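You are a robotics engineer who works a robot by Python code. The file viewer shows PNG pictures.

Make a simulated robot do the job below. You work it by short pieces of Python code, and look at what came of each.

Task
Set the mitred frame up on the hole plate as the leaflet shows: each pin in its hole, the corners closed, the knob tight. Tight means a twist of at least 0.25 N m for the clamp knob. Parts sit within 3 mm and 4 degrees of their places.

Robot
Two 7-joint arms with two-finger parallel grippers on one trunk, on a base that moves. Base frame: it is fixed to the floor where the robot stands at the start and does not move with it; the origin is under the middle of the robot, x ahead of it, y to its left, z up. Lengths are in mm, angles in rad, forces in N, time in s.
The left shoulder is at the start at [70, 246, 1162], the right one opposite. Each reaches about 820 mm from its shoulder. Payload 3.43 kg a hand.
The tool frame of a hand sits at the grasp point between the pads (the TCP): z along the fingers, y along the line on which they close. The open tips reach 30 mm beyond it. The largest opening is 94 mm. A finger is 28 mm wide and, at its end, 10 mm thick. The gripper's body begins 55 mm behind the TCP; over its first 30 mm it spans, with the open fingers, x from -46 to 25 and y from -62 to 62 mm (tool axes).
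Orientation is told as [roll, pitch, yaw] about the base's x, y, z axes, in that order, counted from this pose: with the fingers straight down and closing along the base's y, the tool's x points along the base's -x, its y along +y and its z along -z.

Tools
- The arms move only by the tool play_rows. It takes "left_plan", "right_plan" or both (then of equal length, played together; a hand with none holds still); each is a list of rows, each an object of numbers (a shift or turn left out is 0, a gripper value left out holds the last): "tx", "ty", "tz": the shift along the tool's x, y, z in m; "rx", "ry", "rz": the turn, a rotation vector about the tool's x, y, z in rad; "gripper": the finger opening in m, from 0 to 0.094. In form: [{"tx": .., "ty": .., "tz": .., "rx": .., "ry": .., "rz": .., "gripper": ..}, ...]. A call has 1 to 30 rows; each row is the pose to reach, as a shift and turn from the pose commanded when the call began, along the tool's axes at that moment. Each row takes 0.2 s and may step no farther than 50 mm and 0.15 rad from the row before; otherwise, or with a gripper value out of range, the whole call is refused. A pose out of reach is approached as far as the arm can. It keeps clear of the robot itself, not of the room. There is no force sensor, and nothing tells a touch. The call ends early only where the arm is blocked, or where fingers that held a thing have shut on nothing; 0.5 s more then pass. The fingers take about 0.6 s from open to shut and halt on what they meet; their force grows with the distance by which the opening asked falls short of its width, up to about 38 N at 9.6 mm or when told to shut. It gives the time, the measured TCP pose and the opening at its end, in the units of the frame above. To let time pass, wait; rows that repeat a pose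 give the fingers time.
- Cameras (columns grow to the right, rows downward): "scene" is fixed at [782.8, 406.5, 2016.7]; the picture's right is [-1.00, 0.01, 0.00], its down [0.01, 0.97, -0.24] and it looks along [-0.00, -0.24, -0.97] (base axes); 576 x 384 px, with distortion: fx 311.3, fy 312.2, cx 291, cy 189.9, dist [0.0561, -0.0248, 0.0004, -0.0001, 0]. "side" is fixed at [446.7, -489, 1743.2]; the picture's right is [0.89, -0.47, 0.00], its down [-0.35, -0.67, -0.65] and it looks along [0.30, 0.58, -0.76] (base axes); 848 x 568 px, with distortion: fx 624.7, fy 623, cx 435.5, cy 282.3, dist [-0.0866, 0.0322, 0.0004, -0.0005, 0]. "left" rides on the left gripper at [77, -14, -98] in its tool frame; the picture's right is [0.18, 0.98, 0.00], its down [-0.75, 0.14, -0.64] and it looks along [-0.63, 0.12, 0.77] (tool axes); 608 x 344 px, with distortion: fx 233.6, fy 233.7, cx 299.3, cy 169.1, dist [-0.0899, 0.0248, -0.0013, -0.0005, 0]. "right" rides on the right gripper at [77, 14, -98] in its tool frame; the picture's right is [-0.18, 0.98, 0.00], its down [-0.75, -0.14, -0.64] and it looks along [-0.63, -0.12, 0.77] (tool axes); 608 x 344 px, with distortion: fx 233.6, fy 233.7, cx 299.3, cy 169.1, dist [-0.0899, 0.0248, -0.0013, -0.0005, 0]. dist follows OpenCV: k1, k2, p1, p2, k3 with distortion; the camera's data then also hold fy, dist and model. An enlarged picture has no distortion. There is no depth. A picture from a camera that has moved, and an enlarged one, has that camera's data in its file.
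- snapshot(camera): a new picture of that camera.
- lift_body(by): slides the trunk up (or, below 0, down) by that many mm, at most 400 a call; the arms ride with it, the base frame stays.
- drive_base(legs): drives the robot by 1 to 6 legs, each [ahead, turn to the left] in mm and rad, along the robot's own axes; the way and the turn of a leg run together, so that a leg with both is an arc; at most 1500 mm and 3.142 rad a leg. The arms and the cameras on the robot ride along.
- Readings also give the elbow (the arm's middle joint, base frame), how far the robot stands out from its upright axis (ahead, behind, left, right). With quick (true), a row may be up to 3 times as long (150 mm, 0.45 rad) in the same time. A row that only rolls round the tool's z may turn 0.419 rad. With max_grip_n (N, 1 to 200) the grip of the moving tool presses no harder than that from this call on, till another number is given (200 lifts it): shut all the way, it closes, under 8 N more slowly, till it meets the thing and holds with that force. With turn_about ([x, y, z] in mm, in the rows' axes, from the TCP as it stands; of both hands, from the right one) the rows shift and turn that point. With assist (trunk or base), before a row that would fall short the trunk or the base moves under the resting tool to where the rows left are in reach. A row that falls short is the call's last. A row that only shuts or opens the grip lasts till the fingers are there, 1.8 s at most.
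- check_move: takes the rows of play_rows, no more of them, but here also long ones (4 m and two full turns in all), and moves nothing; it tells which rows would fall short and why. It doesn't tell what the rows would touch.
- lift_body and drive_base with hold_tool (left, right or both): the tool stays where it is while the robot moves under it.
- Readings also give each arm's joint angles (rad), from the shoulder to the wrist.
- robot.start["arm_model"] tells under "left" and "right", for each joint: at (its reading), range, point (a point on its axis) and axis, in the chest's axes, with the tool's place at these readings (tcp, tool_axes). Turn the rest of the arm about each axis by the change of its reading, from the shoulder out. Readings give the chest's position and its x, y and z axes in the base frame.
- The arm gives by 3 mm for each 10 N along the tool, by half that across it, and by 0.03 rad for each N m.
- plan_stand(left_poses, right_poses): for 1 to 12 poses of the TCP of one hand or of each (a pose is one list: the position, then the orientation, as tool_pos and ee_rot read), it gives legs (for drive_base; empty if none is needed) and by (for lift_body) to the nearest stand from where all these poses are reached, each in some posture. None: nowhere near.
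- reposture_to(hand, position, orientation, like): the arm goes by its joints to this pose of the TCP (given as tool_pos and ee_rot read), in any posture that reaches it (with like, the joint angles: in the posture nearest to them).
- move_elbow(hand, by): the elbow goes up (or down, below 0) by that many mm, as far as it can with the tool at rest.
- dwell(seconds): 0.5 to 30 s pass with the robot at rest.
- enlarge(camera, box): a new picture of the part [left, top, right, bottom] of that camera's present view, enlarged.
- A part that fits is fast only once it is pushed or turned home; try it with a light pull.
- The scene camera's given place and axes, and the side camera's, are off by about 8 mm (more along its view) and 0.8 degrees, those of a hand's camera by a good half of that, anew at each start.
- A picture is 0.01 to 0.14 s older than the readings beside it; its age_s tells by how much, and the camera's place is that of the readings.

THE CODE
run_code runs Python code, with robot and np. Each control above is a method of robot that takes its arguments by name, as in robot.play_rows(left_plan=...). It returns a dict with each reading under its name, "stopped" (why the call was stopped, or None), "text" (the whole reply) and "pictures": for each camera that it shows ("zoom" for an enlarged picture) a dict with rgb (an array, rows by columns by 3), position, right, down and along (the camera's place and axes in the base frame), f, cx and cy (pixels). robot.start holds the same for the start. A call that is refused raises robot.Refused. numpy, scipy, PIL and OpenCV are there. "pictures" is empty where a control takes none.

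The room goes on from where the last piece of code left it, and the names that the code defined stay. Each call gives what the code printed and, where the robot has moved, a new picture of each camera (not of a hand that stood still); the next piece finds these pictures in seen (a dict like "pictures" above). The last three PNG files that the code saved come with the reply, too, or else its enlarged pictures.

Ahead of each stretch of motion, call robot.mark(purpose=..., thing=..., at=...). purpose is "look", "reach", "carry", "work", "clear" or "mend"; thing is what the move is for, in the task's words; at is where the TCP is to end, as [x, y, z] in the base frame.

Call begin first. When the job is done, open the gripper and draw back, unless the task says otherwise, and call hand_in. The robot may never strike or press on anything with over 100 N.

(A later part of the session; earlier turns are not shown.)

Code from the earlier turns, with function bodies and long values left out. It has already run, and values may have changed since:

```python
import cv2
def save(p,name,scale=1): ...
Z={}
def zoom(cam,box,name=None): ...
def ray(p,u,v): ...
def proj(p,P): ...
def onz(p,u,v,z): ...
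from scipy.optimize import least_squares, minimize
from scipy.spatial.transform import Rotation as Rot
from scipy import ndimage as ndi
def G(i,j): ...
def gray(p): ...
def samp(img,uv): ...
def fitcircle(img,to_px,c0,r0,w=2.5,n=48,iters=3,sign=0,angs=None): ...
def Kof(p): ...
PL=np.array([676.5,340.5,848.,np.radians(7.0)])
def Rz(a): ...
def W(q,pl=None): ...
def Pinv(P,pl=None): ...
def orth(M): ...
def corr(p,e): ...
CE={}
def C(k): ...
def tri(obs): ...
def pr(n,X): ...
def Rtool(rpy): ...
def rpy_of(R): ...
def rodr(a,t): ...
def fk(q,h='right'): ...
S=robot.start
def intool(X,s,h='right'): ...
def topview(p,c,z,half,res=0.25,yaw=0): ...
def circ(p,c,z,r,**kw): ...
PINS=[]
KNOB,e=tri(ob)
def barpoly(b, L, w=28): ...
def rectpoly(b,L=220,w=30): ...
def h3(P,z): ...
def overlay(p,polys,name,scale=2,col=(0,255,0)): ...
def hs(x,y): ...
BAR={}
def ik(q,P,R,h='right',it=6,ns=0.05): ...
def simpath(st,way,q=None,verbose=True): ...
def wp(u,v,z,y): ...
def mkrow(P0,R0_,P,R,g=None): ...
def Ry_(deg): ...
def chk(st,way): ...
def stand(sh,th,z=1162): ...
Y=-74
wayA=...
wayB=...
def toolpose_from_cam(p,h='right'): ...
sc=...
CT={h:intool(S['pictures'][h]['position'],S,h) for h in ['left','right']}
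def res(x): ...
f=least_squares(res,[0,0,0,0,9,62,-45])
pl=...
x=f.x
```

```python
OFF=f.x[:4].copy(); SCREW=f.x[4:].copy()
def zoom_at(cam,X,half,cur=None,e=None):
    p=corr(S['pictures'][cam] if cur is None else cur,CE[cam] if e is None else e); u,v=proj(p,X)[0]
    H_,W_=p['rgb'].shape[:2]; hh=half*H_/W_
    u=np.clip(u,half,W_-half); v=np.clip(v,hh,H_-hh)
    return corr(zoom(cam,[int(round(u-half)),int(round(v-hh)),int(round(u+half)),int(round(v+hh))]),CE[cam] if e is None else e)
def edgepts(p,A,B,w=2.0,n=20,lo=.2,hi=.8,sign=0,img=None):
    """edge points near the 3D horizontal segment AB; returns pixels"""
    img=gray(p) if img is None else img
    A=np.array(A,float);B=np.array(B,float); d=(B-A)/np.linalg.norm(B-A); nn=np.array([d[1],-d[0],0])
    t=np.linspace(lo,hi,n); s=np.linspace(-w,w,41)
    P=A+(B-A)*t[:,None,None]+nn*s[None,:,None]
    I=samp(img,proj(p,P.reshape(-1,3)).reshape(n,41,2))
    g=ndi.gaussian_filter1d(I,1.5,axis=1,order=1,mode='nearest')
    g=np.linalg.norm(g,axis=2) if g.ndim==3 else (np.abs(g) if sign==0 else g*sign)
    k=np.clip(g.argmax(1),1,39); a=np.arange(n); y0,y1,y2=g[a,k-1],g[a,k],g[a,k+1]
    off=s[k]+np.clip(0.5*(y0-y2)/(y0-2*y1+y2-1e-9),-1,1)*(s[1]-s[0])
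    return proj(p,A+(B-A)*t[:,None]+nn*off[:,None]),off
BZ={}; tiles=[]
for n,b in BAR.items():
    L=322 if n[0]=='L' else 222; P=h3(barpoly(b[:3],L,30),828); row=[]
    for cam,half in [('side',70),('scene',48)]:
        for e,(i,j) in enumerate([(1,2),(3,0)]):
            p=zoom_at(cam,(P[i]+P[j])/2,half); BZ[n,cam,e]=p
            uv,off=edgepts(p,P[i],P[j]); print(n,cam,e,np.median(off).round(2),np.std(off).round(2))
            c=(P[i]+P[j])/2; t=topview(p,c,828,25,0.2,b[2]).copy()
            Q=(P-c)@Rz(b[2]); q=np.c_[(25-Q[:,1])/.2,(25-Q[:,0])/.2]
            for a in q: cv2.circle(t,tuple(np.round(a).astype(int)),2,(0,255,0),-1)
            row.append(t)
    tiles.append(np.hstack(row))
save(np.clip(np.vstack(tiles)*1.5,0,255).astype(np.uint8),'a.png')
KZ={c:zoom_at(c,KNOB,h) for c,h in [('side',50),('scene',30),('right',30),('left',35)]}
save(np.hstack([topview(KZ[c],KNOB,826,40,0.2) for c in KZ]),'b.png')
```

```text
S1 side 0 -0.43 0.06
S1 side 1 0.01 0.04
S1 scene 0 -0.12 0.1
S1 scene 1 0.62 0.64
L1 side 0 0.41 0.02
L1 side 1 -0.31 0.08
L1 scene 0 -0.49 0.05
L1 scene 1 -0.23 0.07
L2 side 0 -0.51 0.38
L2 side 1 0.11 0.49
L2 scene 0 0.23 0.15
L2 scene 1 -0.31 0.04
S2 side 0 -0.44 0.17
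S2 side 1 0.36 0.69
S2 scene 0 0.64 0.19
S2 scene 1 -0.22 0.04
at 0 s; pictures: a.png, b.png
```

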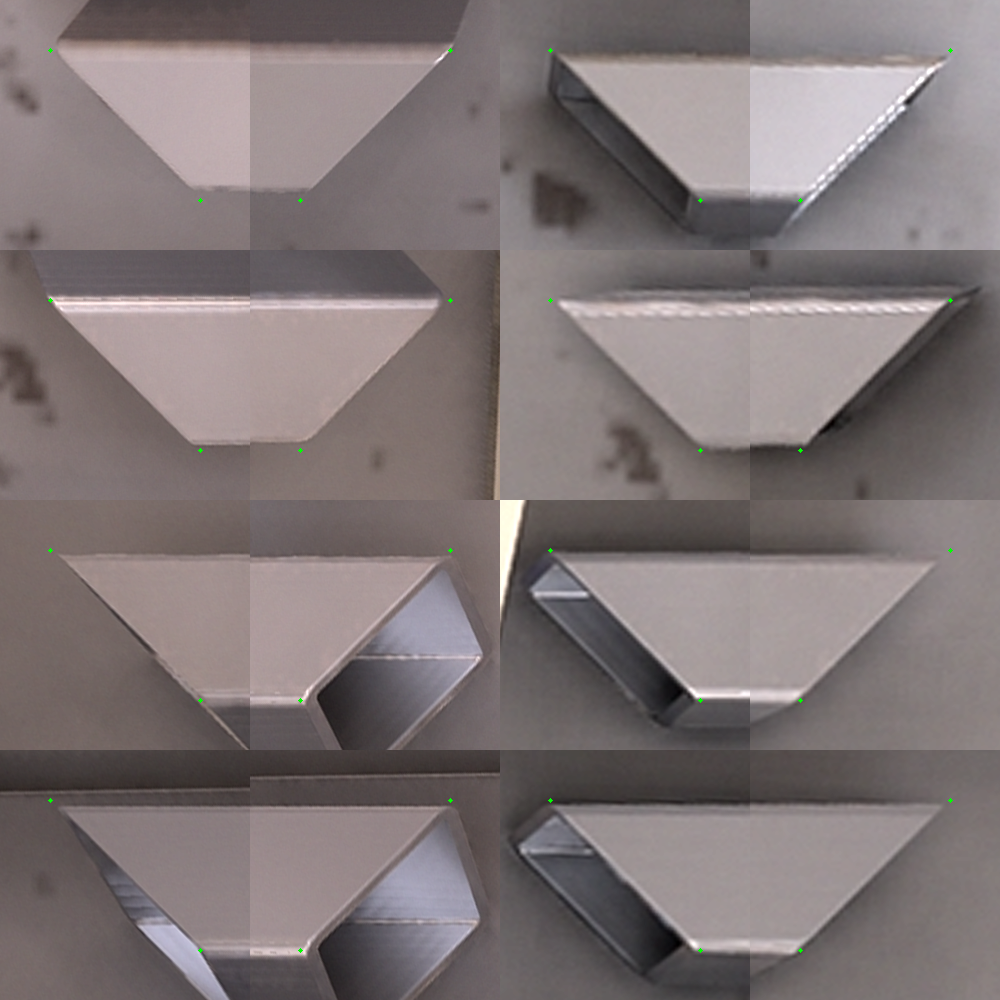

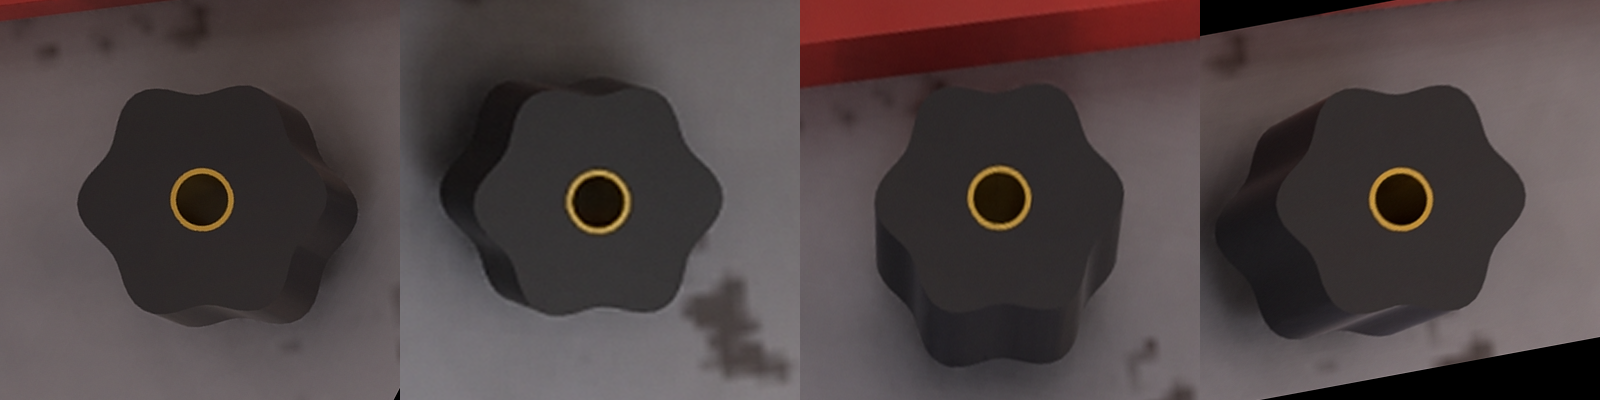

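```python
BAR['S1'][:2]+=(Rz(BAR['S1'][2])@[0.6,-0.3,0])[:2]; BAR['L1'][:2]+=(Rz(BAR['L1'][2])@[0.5,0.15,0])[:2]
BAR['L2'][:2]+=(Rz(BAR['L2'][2])@[-0.4,0,0])[:2]; BAR['S2'][:2]+=(Rz(BAR['S2'][2])@[-0.5,0,0])[:2]
robot.mark(purpose='reach',thing='pin',at=[741,-18,872])
a=np.arctan2(216,208)
cur=robot.drive_base(legs=[[0,a],[float(np.hypot(208,216)),0],[0,np.radians(25)-a]])
print(cur['text'])
```

```text
time_s: 5.7
left_tool_pos: [585.7, 673.1, 1193.5]
left_ee_rot: [0.0, -0.002, 0.409]
left_gripper_width: 94.2
left_joint angles: [2.81, 0.309, 0.225, 1.485, 0.138, -1.669, 0.695]
left_elbow: [261.1, 592.4, 1416.0]
right_tool_pos: [577.4, 247.1, 1204.2]
right_ee_rot: [0.0, -0.001, 0.408]
right_gripper_width: 94.0
right_joint angles: [2.615, 0.714, 1.222, 2.035, 1.775, 1.951, -2.588]
right_elbow: [566.7, -87.6, 1360.4]
trunk travel left (down, up): [-742.0, 98.0]
robot x, y, heading: [218.6, 215.6, 0.411]
stands out: [578.0, 272.0, 393.0, 487.0]
chest position: [221.4, 214.1, 1161.7]
chest axes: [[0.9175, 0.3977, -0.0003], [-0.3977, 0.9175, 0.0005], [0.0004, -0.0004, 1.0]]
at 6 s; pictures: scene, right, left, side
```

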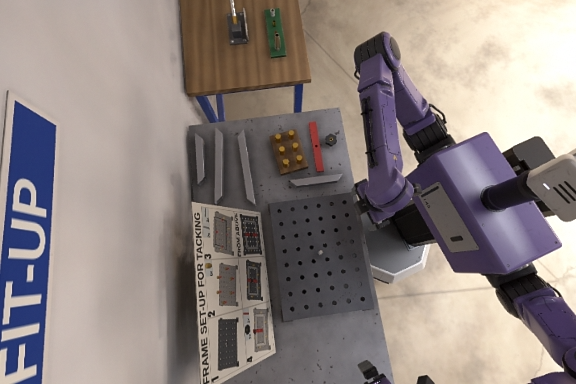

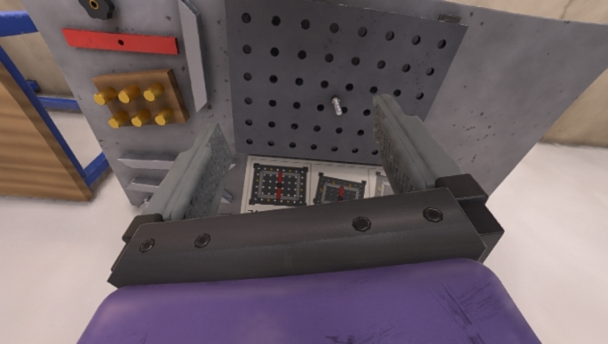

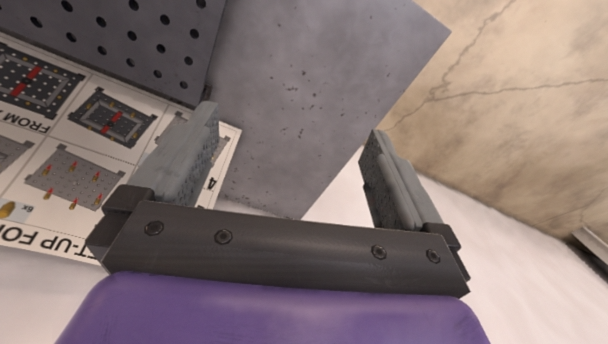

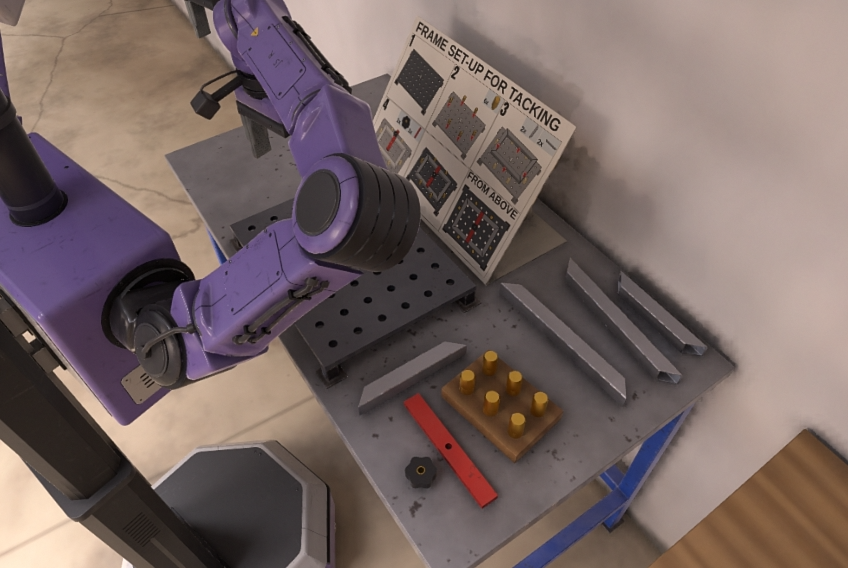

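```python
def T4(R,t):
    T=np.eye(4);T[:3,:3]=R;T[:3,3]=t;return T
def camT(p): return T4(orth(np.array([p['right'],p['down'],p['along']]).T),p['position'])
def setT(p,T):
    q=dict(p); q['position']=T[:3,3].copy(); q['right'],q['down'],q['along']=T[:3,:3].T; return q
def readT(s,h='right'): return T4(Rtool(s[h+'_ee_rot']),s[h+'_tool_pos'])
inv=np.linalg.inv
TW=T4(Rz(OFF[3]),PL[:3]+OFF[:3]-Rz(OFF[3])@PL[:3])
HE=inv(TW@readT(S))@camT(C('full_right'))
def show(T): return np.round(T[:3,3],2).tolist(),np.degrees(rpy_of(T[:3,:3])).round(2).tolist()
def findholes(p,w=3.5,skip=()):
    img=gray(p); ob=[]
    tp=lambda P:proj(p,W(h3(np.atleast_2d(P),0)))
    for i in range(6):
        for j in range(8):
            if (i,j) in skip: continue
            X=W(G(i,j)); d=X-p['position']
            if d@p['along']<0.5*np.linalg.norm(d): continue
            q=tp(G(i,j)[:2]+np.array([[10,0],[-10,0],[0,10],[0,-10]]))
            if q.min()<2 or q[:,0].max()>img.shape[1]-3 or q[:,1].max()>img.shape[0]-3: continue
            c,r,e=fitcircle(img,tp,G(i,j)[:2],8,w=w)
            if e<0.3 and abs(r-7.95)<0.45: ob.append((i,j,*tp(c)[0],r,e))
    return np.array(ob).reshape(-1,6)
def localize(pics,T0,skip=(),v=True):
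    T=T0.copy()
    for w in (4.5,2):
        obs=[findholes(setT(p,T),w,skip) for p in pics]
        def res(e):
            Te=T@T4(Rot.from_rotvec(e[3:]).as_matrix(),e[:3])
            return np.concatenate([(proj(setT(p,Te),W([G(a[0],a[1]) for a in ob]))-ob[:,2:4]).ravel()/0.15 for p,ob in zip(pics,obs) if len(ob)]+[e[:3]/5,e[3:]/0.01])
        f=least_squares(res,np.zeros(6),x_scale=[1,1,1,.003,.003,.003],loss='soft_l1',f_scale=2)
        T=T@T4(Rot.from_rotvec(f.x[3:]).as_matrix(),f.x[:3])
    if v: print('holes',[len(o) for o in obs],'rms px %.2f'%(f.fun[:-6].std()*.15))
    return T
ps=[zoom('right',[215,0,470,160])]
Tc=localize(ps,TW@readT(cur)@HE)
print(show(Tc@inv(HE)),show(TW@readT(cur)))
print((inv(readT(cur))@camT(ps[0]))[:3].round(3)); print((inv(readT(S))@camT(S['pictures']['right']))[:3].round(3)); print(HE[:3].round(3))
r=robot.snapshot(camera='right'); print(r['text'])
LOG=[(S,camT(S['pictures']['right']),camT(C('full_right'))),(cur,camT(ps[0]),Tc)]
```

```text
holes [41] rms px 0.07
([579.96, 241.81, 1202.98], [0.15, 0.12, 23.35]) ([579.56, 242.05, 1203.43], [0.0, -0.06, 23.29])
[[-1.8300e-01 -7.5400e-01 -6.3100e-01  7.7883e+01]
 [ 9.8300e-01 -1.4000e-01 -1.1800e-01  1.3662e+01]
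 [ 1.0000e-03 -6.4200e-01  7.6700e-01 -9.6978e+01]]
[[-1.8500e-01 -7.5300e-01 -6.3200e-01  7.7796e+01]
 [ 9.8300e-01 -1.4000e-01 -1.2100e-01  1.3096e+01]
 [ 2.0000e-03 -6.4300e-01  7.6600e-01 -9.6009e+01]]
[[-1.7900e-01 -7.5100e-01 -6.3500e-01  7.4192e+01]
 [ 9.8400e-01 -1.3800e-01 -1.1500e-01  1.4963e+01]
 [-2.0000e-03 -6.4500e-01  7.6400e-01 -9.8267e+01]]
taken
at 6 s; pictures: 065_zoom.png
```

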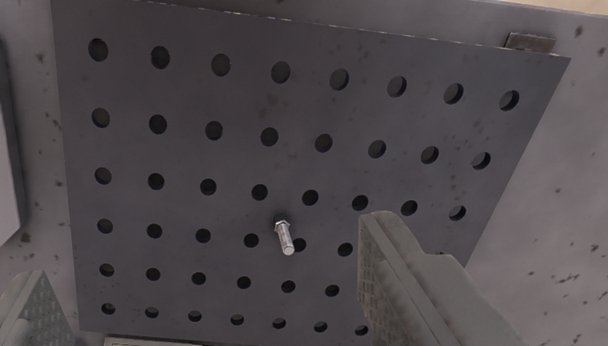

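```python
Tt=Tc@inv(HE); Tr=TW@readT(cur)
CMD=T4(orth(Tt[:3,:3]+Tr[:3,:3]),(Tt[:3,3]+Tr[:3,3])/2); GRIP=94.
def rounded(pts,rad):
    pts=[np.array(p,float) for p in pts]; out=[pts[0]]
    for k in range(1,len(pts)-1):
        a,b,c=pts[k-1:k+2]; r=rad[k-1] if hasattr(rad,'__len__') else rad
        r1,r2=r if hasattr(r,'__len__') else (r,r)
        la,lc=np.linalg.norm(a-b),np.linalg.norm(c-b)
        A=b+(a-b)/la*min(r1,la*(1 if k==1 else .5)); B=b+(c-b)/lc*min(r2,lc*(1 if k==len(pts)-2 else .5))
        out+=[(1-t)**2*A+2*t*(1-t)*b+t*t*B for t in np.linspace(0,1,25)]
    out.append(pts[-1]); out=np.array(out); s=np.r_[0,np.cumsum(np.linalg.norm(np.diff(out,axis=0),axis=1))]
    return out,s
def plan(pts,R=None,g=None,rad=60,vmax=46,acc=14,v0=6,v1=4,rwin=(0,0),gwin=(0,0)):
    """rwin, gwin: mm at the start and at the end of the way without turning / finger motion"""
    P0=CMD[:3,3];Rc=CMD[:3,:3]; R=Rc if R is None else R
    rv=Rot.from_matrix(Rc.T@R).as_rotvec(); ang=np.linalg.norm(rv)
    out,s=rounded([P0]+list(pts),rad); L=max(s[-1],1e-3)
    ss=np.linspace(0,L,600); ra,rb=rwin[0],L-rwin[1]
    v=np.minimum(vmax,np.minimum(np.sqrt(v0**2+2*acc*ss),np.sqrt(v1**2+2*acc*(L-ss))))
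    if ang>1e-4: v=np.where((ss>=ra)&(ss<=rb),np.minimum(v,0.143/ang*(rb-ra)),v)
    t=np.r_[0,np.cumsum(np.diff(ss)/((v[1:]+v[:-1])/2))]; N=int(np.ceil(t[-1]))
    sk=np.interp(np.arange(1,N+1)/N*t[-1],t,ss); poses=[]
    for x in sk:
        P=np.array([np.interp(x,s,out[:,c]) for c in range(3)])
        fr=np.clip((x-ra)/(rb-ra),0,1); fg=np.clip((x-gwin[0])/(L-gwin[1]-gwin[0]),0,1)
        poses.append((P,Rc@Rot.from_rotvec(rv*fr).as_matrix(),None if g is None else (g if x>=gwin[0] else None)))
    return poses
def play(poses,**kw):
    global CMD,cur,GRIP
    while poses:
        n=len(poses); k=n if n<=30 else int(np.ceil(n/np.ceil(n/30))); part,poses=poses[:k],poses[k:]
        rows=[mkrow(CMD[:3,3],CMD[:3,:3],*p) for p in part]
        cur=robot.play_rows(right_plan=rows,**kw)
        CMD=T4(part[-1][1],part[-1][0])
        for p in part:
            if p[2] is not None: GRIP=p[2]
        M=TW@readT(cur)
        print('t',cur['time_s'],'n',len(rows),'cmd',show(CMD),'read',show(M),'w',cur['right_gripper_width'],'q',cur['right_joint angles'],'chest z',cur['chest position'][2])
        if cur['stopped']: print(cur['text']); raise RuntimeError('stopped: '+str(cur['stopped']))
def check(poses):
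    k=int(np.ceil(len(poses)/30)); ps=poses[::-1][::k][::-1]
    t=robot.check_move(right_plan=[mkrow(CMD[:3,3],CMD[:3,:3],*p) for p in ps])['text']; print(len(poses),'rows:',t); return 'every row' in t
def mark(purpose,thing,P): robot.mark(purpose=purpose,thing=thing,at=[float(a) for a in (inv(TW)@np.r_[P,1])[:3].round(1)])
def at(P,z): return np.array([P[0],P[1],z],float)
RP=Ry_(-74.2)
ps=plan([at(PINS[0],1010),at(PINS[0],912)],RP,g=38,rad=[(200,80)],rwin=(0,30),gwin=(150,0))
if check(ps):
    mark('reach','pin',at(PINS[0],860)); play(ps)
```

```text
15 rows: every row is in reach
t 9.3 n 15 cmd ([743.14, -23.02, 912.0], [0.0, 0.0, -74.2]) read ([741.97, -23.29, 912.73], [0.17, -0.17, -74.11]) w 37.8 q [2.562, 1.759, 0.482, 2.101, 0.77, 1.895, -1.613] chest z 1160.8
at 9 s; pictures: scene, right, side
```

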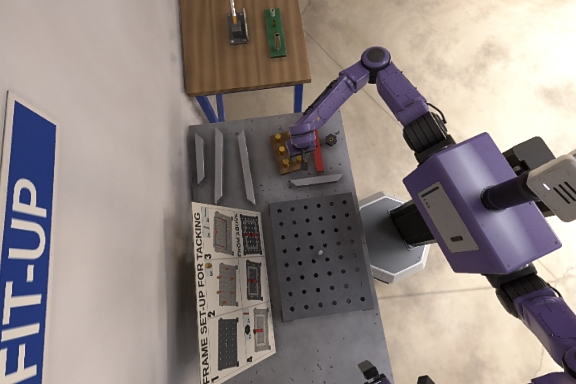

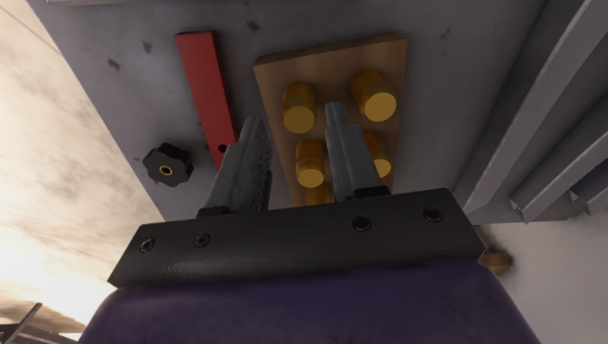

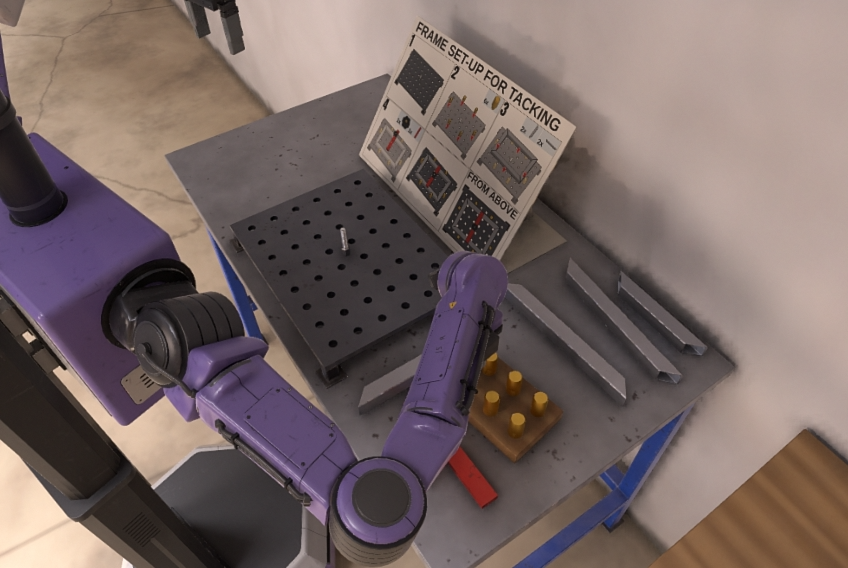

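```python
print(cur['right_elbow'])
def loc_pts(pics,T0,feats,rot_sd=0.004):
    T=T0.copy()
    for w in (3,1.5):
        obs=[]
        for p in pics:
            for X,r in feats:
                q=proj(setT(p,T),X)[0]
                if not(8<q[0]<600 and 8<q[1]<338): continue
                cc,rr,e,q=circ(setT(p,T),X,X[2],r,w=min(w,r*0.3))
                if e<0.3 and abs(rr-r)<0.5: obs.append((p,X,q,rr))
        def res(e):
            Te=T0@T4(Rot.from_rotvec(e[3:]).as_matrix(),e[:3])
            return np.concatenate([(proj(setT(p,Te),X)[0]-q)/0.6 for p,X,q,rr in obs]+[e[:3]/1.5,e[3:]/rot_sd])
        f=least_squares(res,np.zeros(6),x_scale=[1,1,1,.003,.003,.003]); T=T0@T4(Rot.from_rotvec(f.x[3:]).as_matrix(),f.x[:3])
    print('feats',[round(o[3],2) for o in obs],f.fun.round(1))
    return T
pz=[zoom('right',[140,50,420,210]),zoom('right',[230,80,410,190])]
Tc=loc_pts(pz,CMD@HE,[(P,10.53) for P in PINS]+[(KNOB,6.4)])
print(show(Tc@inv(HE)),show(TW@camT(pz[0])@inv(inv(readT(S))@camT(S['pictures']['right']))))
Tt=Tc@inv(HE)
def fingers(T,w): return [np.array([[14,y,30],[-14,y,30],[-14,y,-30],[14,y,-30]])@T[:3,:3].T+T[:3,3] for y in (w/2,-w/2)]
def ring(c,r,n=40,R=np.eye(3)):
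    t=np.linspace(0,2*np.pi,n,endpoint=False); return np.c_[r*np.cos(t),r*np.sin(t),0*t]@R.T+c
overlay(setT(pz[1],Tc),fingers(Tt,37.8)+[ring(P,10.5) for P in PINS]+[ring(at(P,823),12.5) for P in PINS],'a.png',2);
```

```text
[496.2, -249.0, 1110.0]
feats [np.float64(10.5), np.float64(10.53), np.float64(10.49), np.float64(10.49), np.float64(10.52), np.float64(10.48)] [ 0.  -0.2  0.4  0.2  0.2  0.2 -0.6 -0.4  0.2  0.1 -0.1  0.2 -0.9 -0.5
 -0.8  0.1 -0.  -0. ]
([741.66, -21.75, 912.47], [-0.01, 0.02, -74.2]) ([743.74, -21.89, 914.64], [0.16, -0.11, -74.08])
at 9 s; pictures: a.png
```

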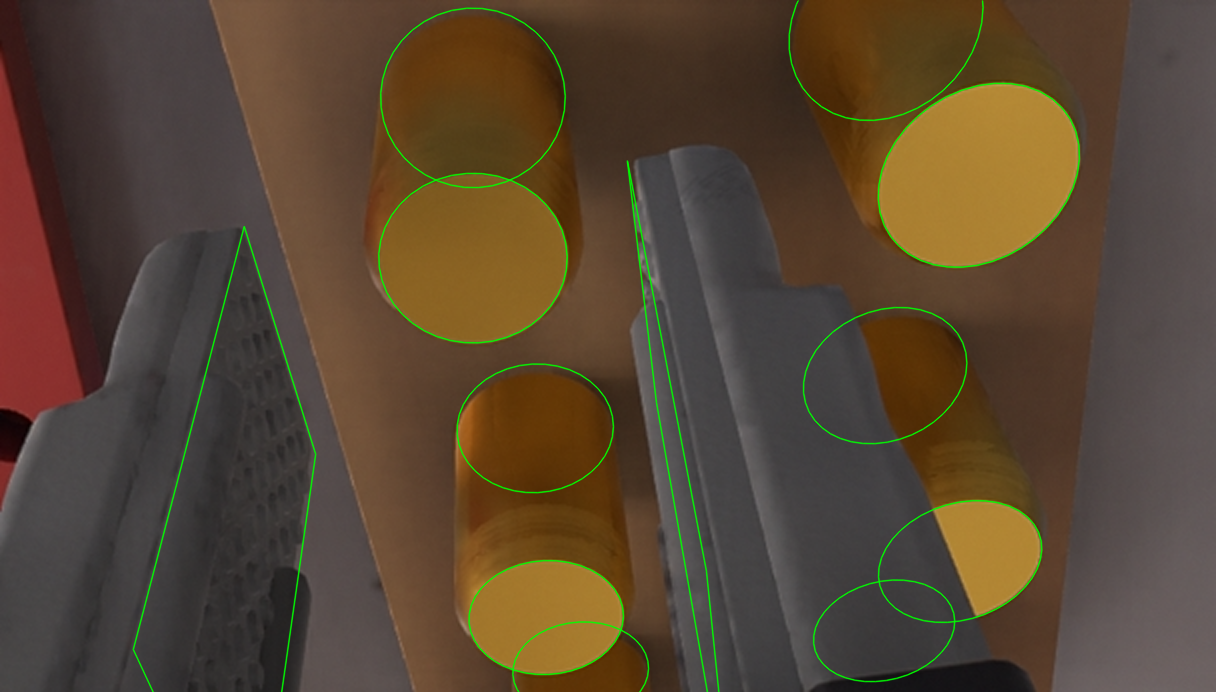

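```python
HE[1,3]-=0.3
Tt=Tc@inv(HE); LOG.append((cur,camT(pz[0]),Tc)); print('err',Tt[:3,3]-CMD[:3,3]); CMD[:3,3]=Tt[:3,3]
def grip(g,**kw): play([(CMD[:3,3].copy(),CMD[:3,:3].copy(),g)],**kw)
mark('reach','pin',at(PINS[0],860))
ps=plan([at(PINS[0],860)]); play(ps+[(ps[-1][0],ps[-1][1],0)])
pg=zoom('right',[230,80,410,190]); save(pg,'a.png',2)
HOLES=[(5,5),(3,7),(0,5),(5,2),(0,2),(2,0)]
Hh=W(G(*HOLES[0]))
ps=plan([at(PINS[0],985),at(Hh,985),at(Hh,918)],RP,rad=[(85,110),(110,50)],acc=10,v0=4)
if 21<cur['right_gripper_width']<27 and check(ps):
    mark('carry','pin',at(Hh,885)); play(ps)
```

```text
err [-1.18749578  1.34976202  0.47412118]
t 11.0 n 5 cmd ([743.14, -23.02, 860.0], [0.0, 0.0, -74.2]) read ([745.57, -25.4, 858.03], [0.06, -0.17, -74.11]) w 24.3 q [2.597, 1.707, 0.271, 2.037, 0.84, 1.651, -1.501] chest z 1160.8
17 rows: every row is in reach
t 15.0 n 17 cmd ([791.43, 430.17, 918.0], [0.0, 0.0, -74.2]) read ([794.64, 429.93, 916.03], [0.06, -0.17, -74.11]) w 24.3 q [1.744, 0.017, 1.009, 0.902, 1.632, 1.503, -1.122] chest z 1160.8
at 15 s; pictures: scene, right, side, a.png
```

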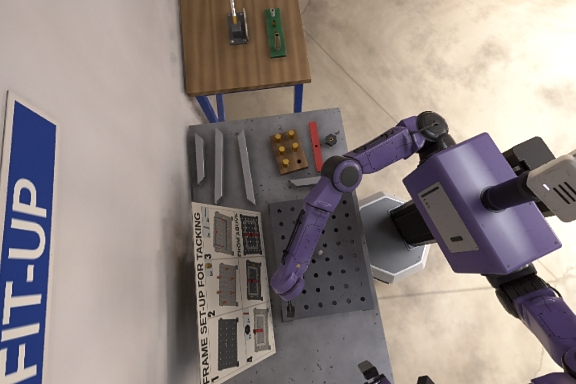

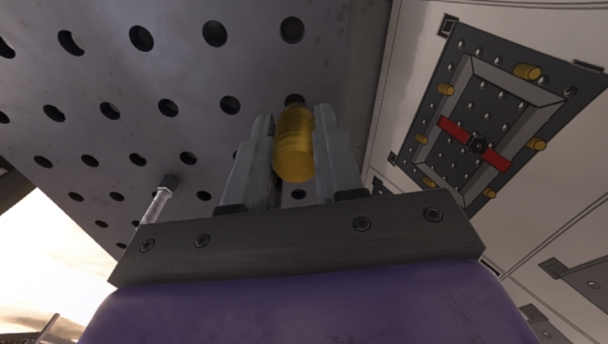

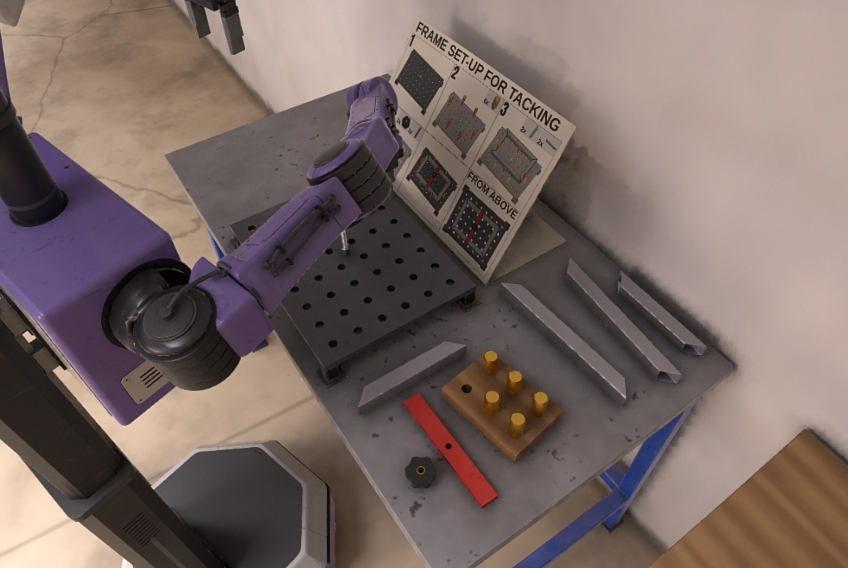

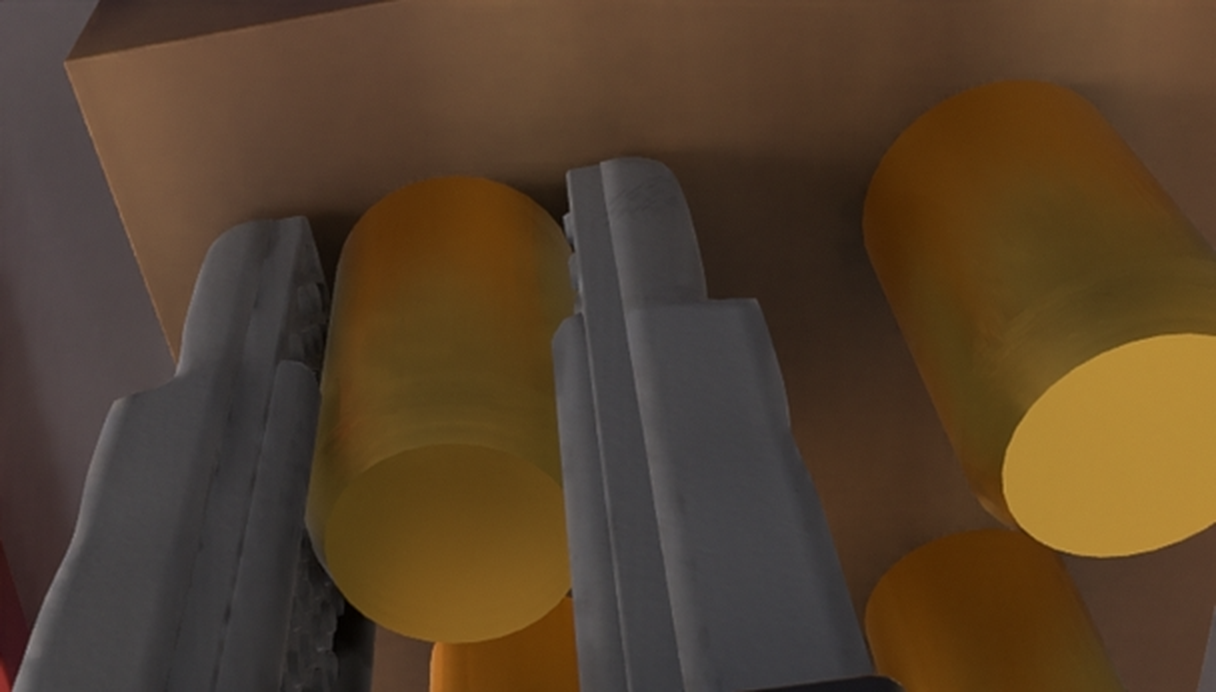

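```python
pz=[zoom('right',[20,0,330,175]),zoom('right',[190,10,400,128])]
Tc=localize(pz,TW@readT(cur)@HE); Tt=Tc@inv(HE); print(show(Tt)); LOG.append((cur,camT(pz[0]),Tc))
pp=zoom('right',[215,85,385,190])
save(np.clip(pp['rgb']*1.6,0,255).astype(np.uint8),'a.png',2)
pl_=robot.snapshot(camera='left')['pictures']['left']; save(pl_,'b.png',2)
```

```text
holes [12, 3] rms px 0.05
([793.27, 430.76, 917.14], [0.09, -0.08, -74.1])
at 15 s; pictures: a.png, b.png
```

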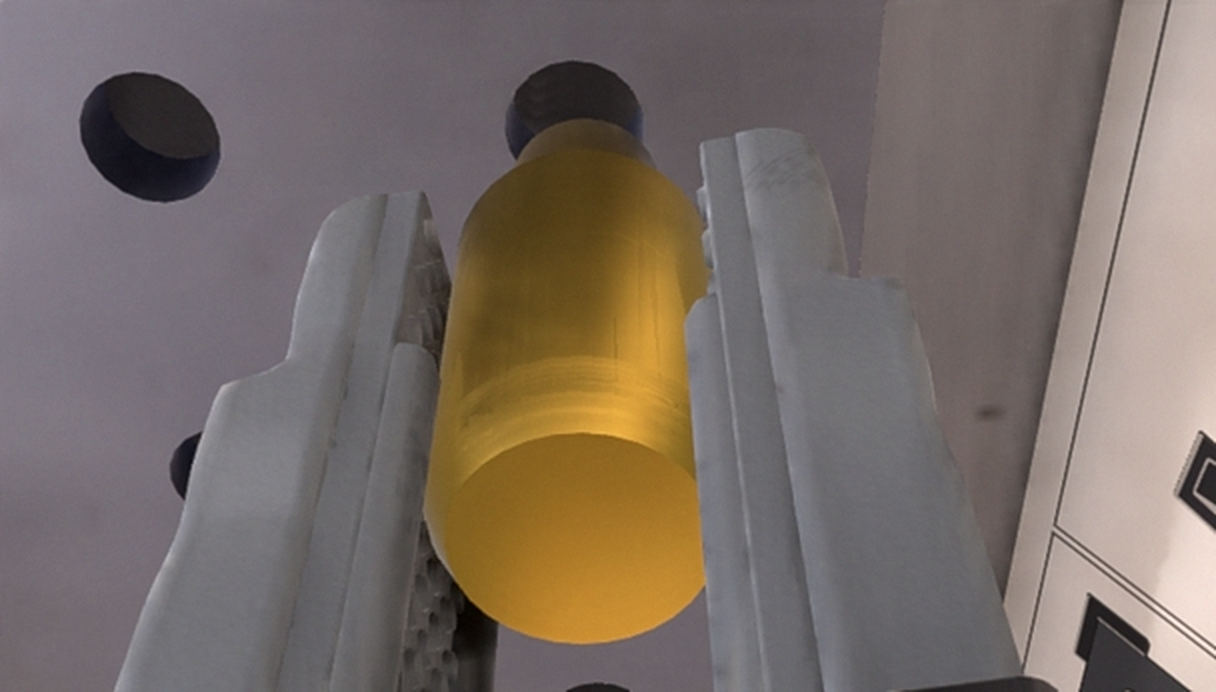

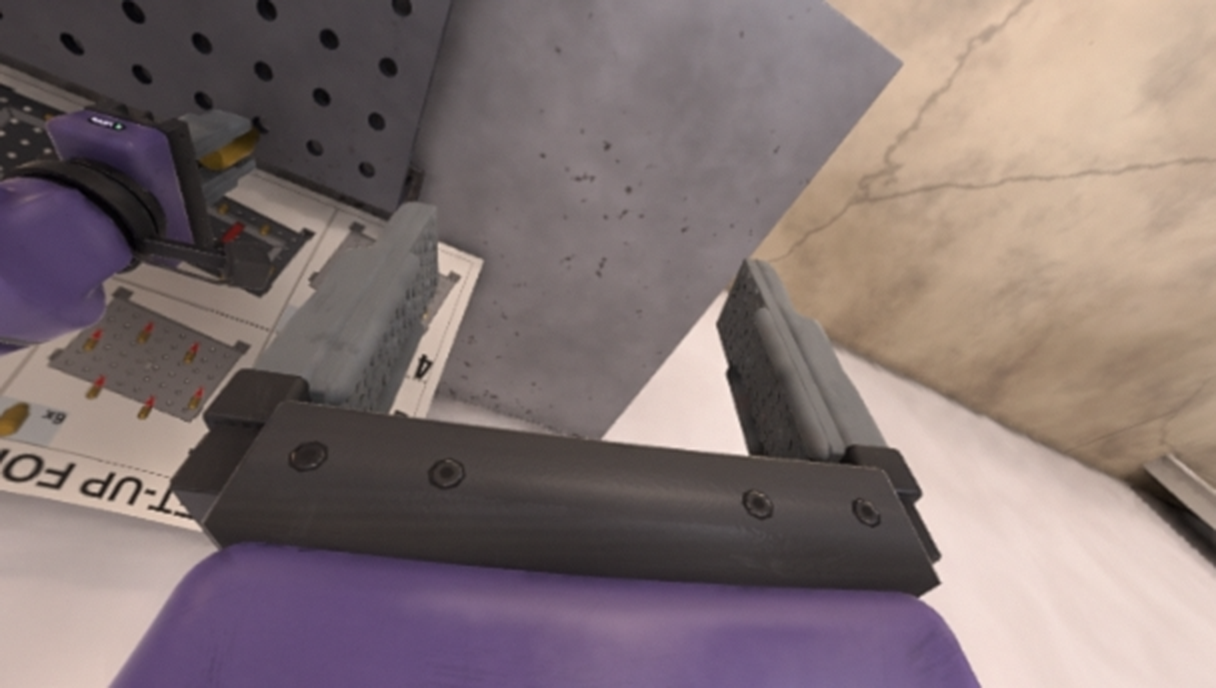

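```python
def pin_in_hand(p,name='a.png'):
    q=setT(p,HE); cam=HE[:3,3]
    angs=np.radians(np.r_[np.linspace(-190,-110,20),np.linspace(-60,50,20),np.linspace(125,170,10)])
    c,r,e,_=circ(q,[0,0],-8,10.5,w=2.5,angs=angs)
    top=cam+(np.r_[c,-8]-cam)*10.5/r
    zb=top[2]+45; img=p['rgb'].astype(np.float32)
    th=np.radians(np.linspace(-70,50,40)); D=np.c_[np.cos(th),np.sin(th)]; s=np.linspace(-1.5,1.5,41); cb=top[:2].copy()
    for it in range(2):
        P=cb+D[:,None]*(12.5+s)[None,:,None]; I=samp(img,proj(q,h3(P.reshape(-1,2),zb)).reshape(40,41,2))
        g=np.linalg.norm(ndi.gaussian_filter1d(I,1.5,axis=1,order=1,mode='nearest'),axis=2); E=cb+D*(12.5+s[g.argmax(1)])[:,None]
        f=least_squares(lambda x:np.linalg.norm(E-x,axis=1)-12.5,cb,loss='cauchy',f_scale=.1); cb=f.x
    bot=np.r_[cb,zb]; print('top',top.round(2),'r',round(r,2),'e',round(e,2),'shoulder',bot.round(2),'e',np.percentile(np.abs(f.fun),70).round(2))
    ax=(bot-top)/45
    if name: overlay(dict(q,rgb=np.clip(p['rgb']*1.5,0,255).astype(np.uint8)),[ring(top,10.5),ring(bot,12.5),ring(bot+ax*16,7.7),ring(bot+ax*22,6)]+fingers(np.eye(4),cur['right_gripper_width']),name,2)
    return top,bot
top,bot=pin_in_hand(pp); pin_in_hand(pg,None)
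tip=bot+(bot-top)/45*18
print((Tt@np.r_[tip,1])[:3]-Hh,(Tt@np.r_[bot,1])[:3]-Hh)
save(zoom('left',[95,45,160,90]),'b.png',2)
```

```text
top [ 1.53 -0.2  -9.26] r 10.65 e 0.03 shoulder [ 0.35 -0.62 35.74] e 0.08
top [ 1.67 -0.18 -9.19] r 10.64 e 0.06 shoulder [ 0.5  -0.65 35.81] e 0.08
[ 1.21238513  0.2044179  15.39151595] [ 1.21038731  0.72006196 33.39112536]
at 15 s; pictures: a.png, b.png
```

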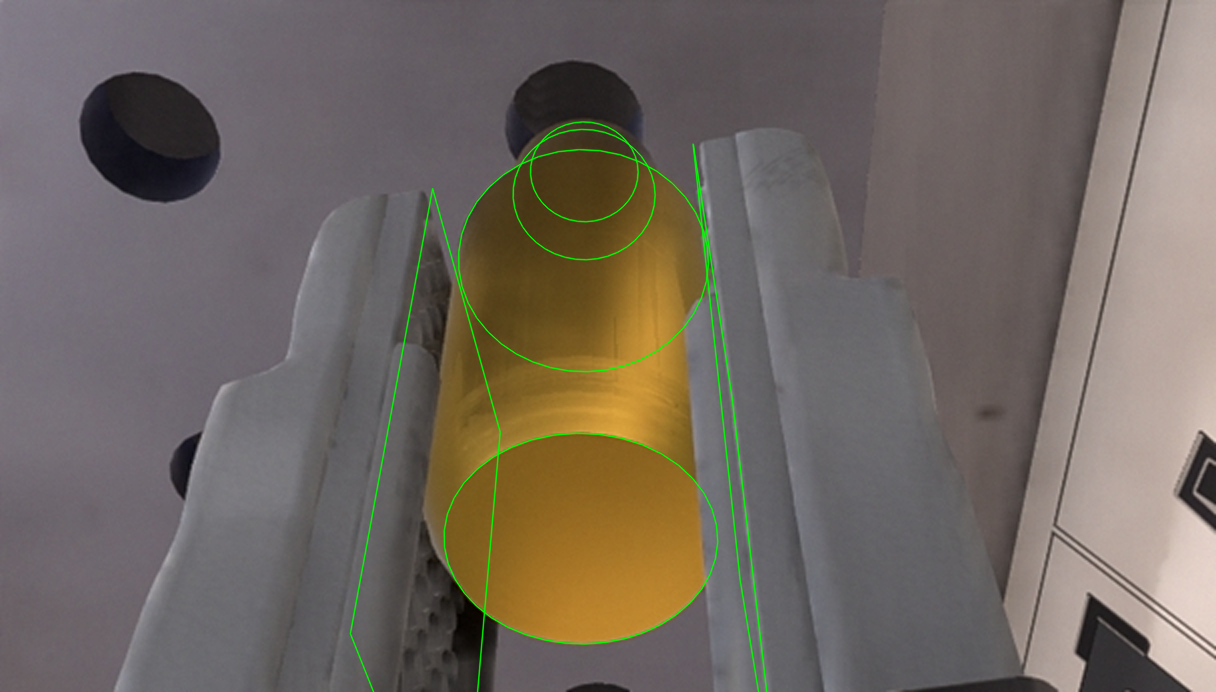

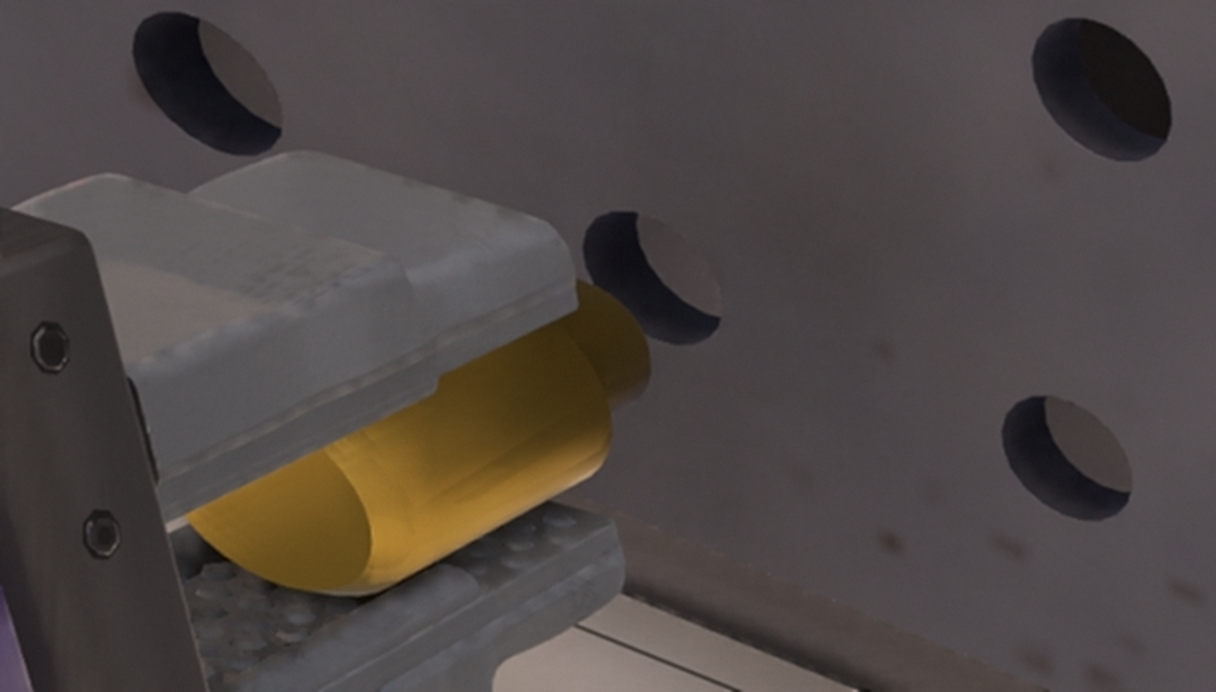

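```python
pL=[zoom('left',[0,0,215,120]),zoom('left',[95,45,160,90])]
TL=localize(pL[:1],camT(corr(pL[0],CE['left'])))
toW=lambda T,P:np.asarray(P)@T[:3,:3].T+T[:3,3]
ax=(bot-top)/45
overlay(dict(setT(pL[1],TL),rgb=np.clip(pL[1]['rgb']*1.6,0,255).astype(np.uint8)),[toW(Tt,x) for x in [ring(top,10.5),ring(bot,12.5),ring(bot+ax*17,7.8),ring(bot+ax*22,6.3)]]+[ring(W(G(5,6)),8),ring(W(G(4,5)),8)],'a.png',2)
Tg=T4(RP,PINS[0]-RP@np.array([1.67,-0.18,-9.19]))
overlay(setT(pg,Tg@HE),[ring(P,10.5) for P in PINS]+[ring(at(P,822.8),12.5) for P in PINS],'b.png',2); print(show(Tg))
```

```text
holes [12] rms px 0.04
([743.76, -24.58, 858.57], [0.0, 0.0, -74.2])
at 15 s; pictures: a.png, b.png
```

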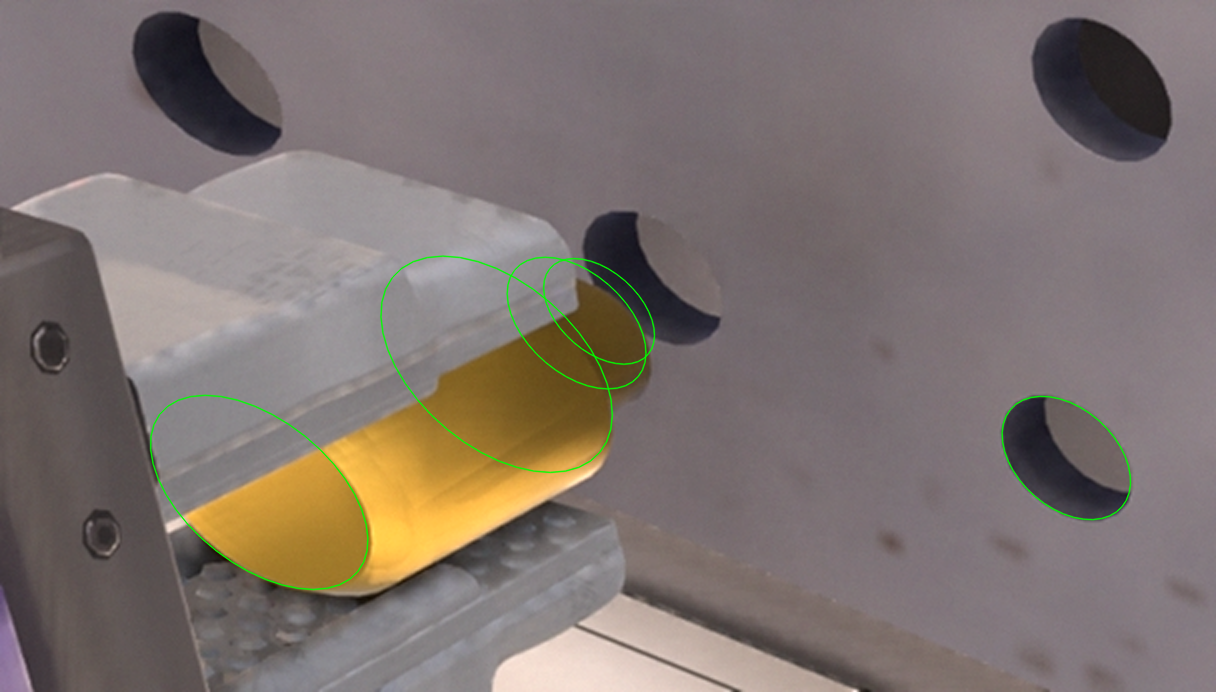

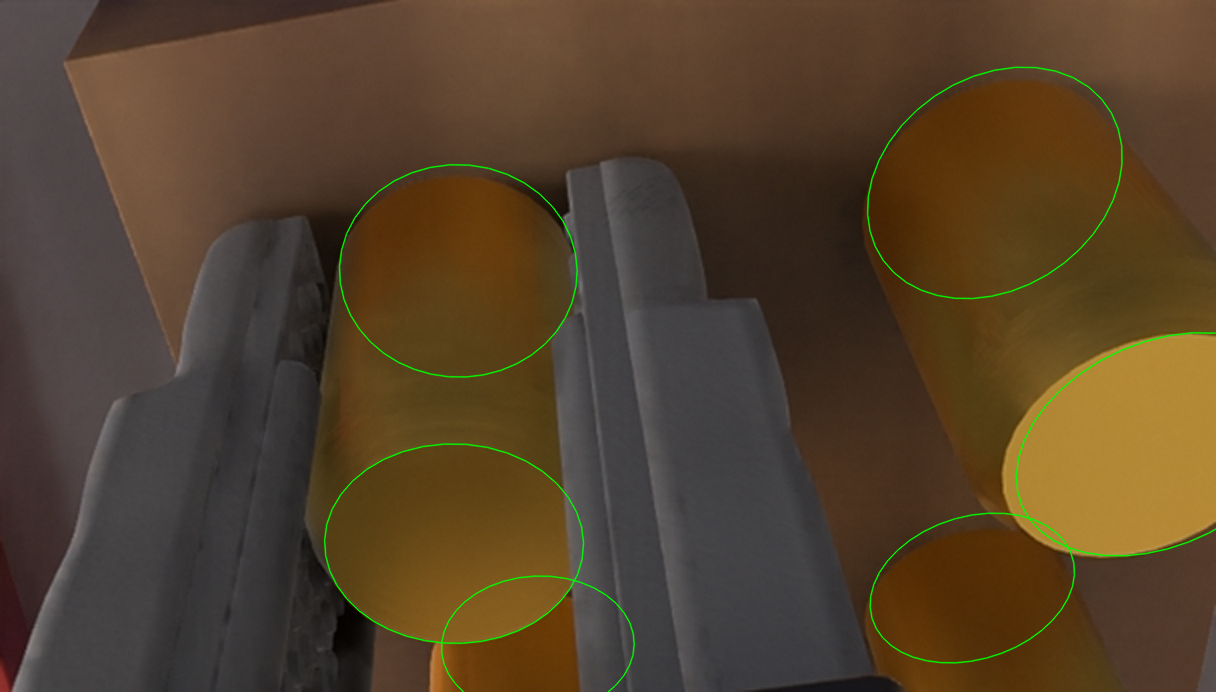

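```python
ob=[]
for cam,h in [('side',50),('scene',40)]:
    p=zoom_at(cam,at(PINS[0],823),h); cc,rr,e,q=circ(p,PINS[0],823,8.2); ob.append((p,q)); print(cc,rr,e)
print('block hole',tri(ob))
pinT=np.array([1.5,-0.3,top[2]+45])
d=Hh-toW(Tt,pinT+[0,0,18]); print(d)
P=CMD[:3,3]+[d[0],d[1],0]
mark('work','pin',at(Hh,884))
play([(P+[0,0,-z],RP,None) for z in (2,6,10,14,17)])
def look_plate(boxes=([20,0,330,175],[190,10,400,128]),skip=()):
    global Tc,Tt,pz
    pz=[zoom('right',b) for b in boxes]
    Tc=localize(pz,TW@readT(cur)@HE,skip); Tt=Tc@inv(HE); print('seen',show(Tt),'minus cmd',(Tt[:3,3]-CMD[:3,3]).round(2)); LOG.append((cur,camT(pz[0]),Tc,CMD.copy()))
look_plate()
pp=zoom('right',[215,85,385,190]); t2,b2=pin_in_hand(pp)
print(toW(Tt,t2)-Hh)
```

```text
[744.11825416 -22.05619952] 8.999002683232307 0.07211054784835724
[742.61839463 -23.81107844] 8.958369534351345 0.09793412130302494
block hole (array([743.01725082, -23.12674845, 825.352789  ]), [0.35, 0.35])
[ -1.24202901  -1.89791815 -15.39017429]
t 16.4 n 5 cmd ([790.19, 428.28, 901.0], [0.0, 0.0, -74.2]) read ([791.94, 426.74, 898.93], [0.06, -0.17, -74.11]) w 24.3 q [1.717, 0.028, 1.005, 0.918, 1.625, 1.468, -1.098] chest z 1160.8
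holes [8, 3] rms px 0.05
seen ([791.96, 426.99, 899.98], [0.07, -0.06, -74.14]) minus cmd [ 1.78 -1.28 -1.02]
top [ 1.51 -0.2  -9.24] r 10.65 e 0.04 shoulder [ 0.34 -0.6  35.76] e 0.06
[-0.08868017 -1.77515613 61.21815518]
at 16 s; pictures: scene, right, side, a.png
```

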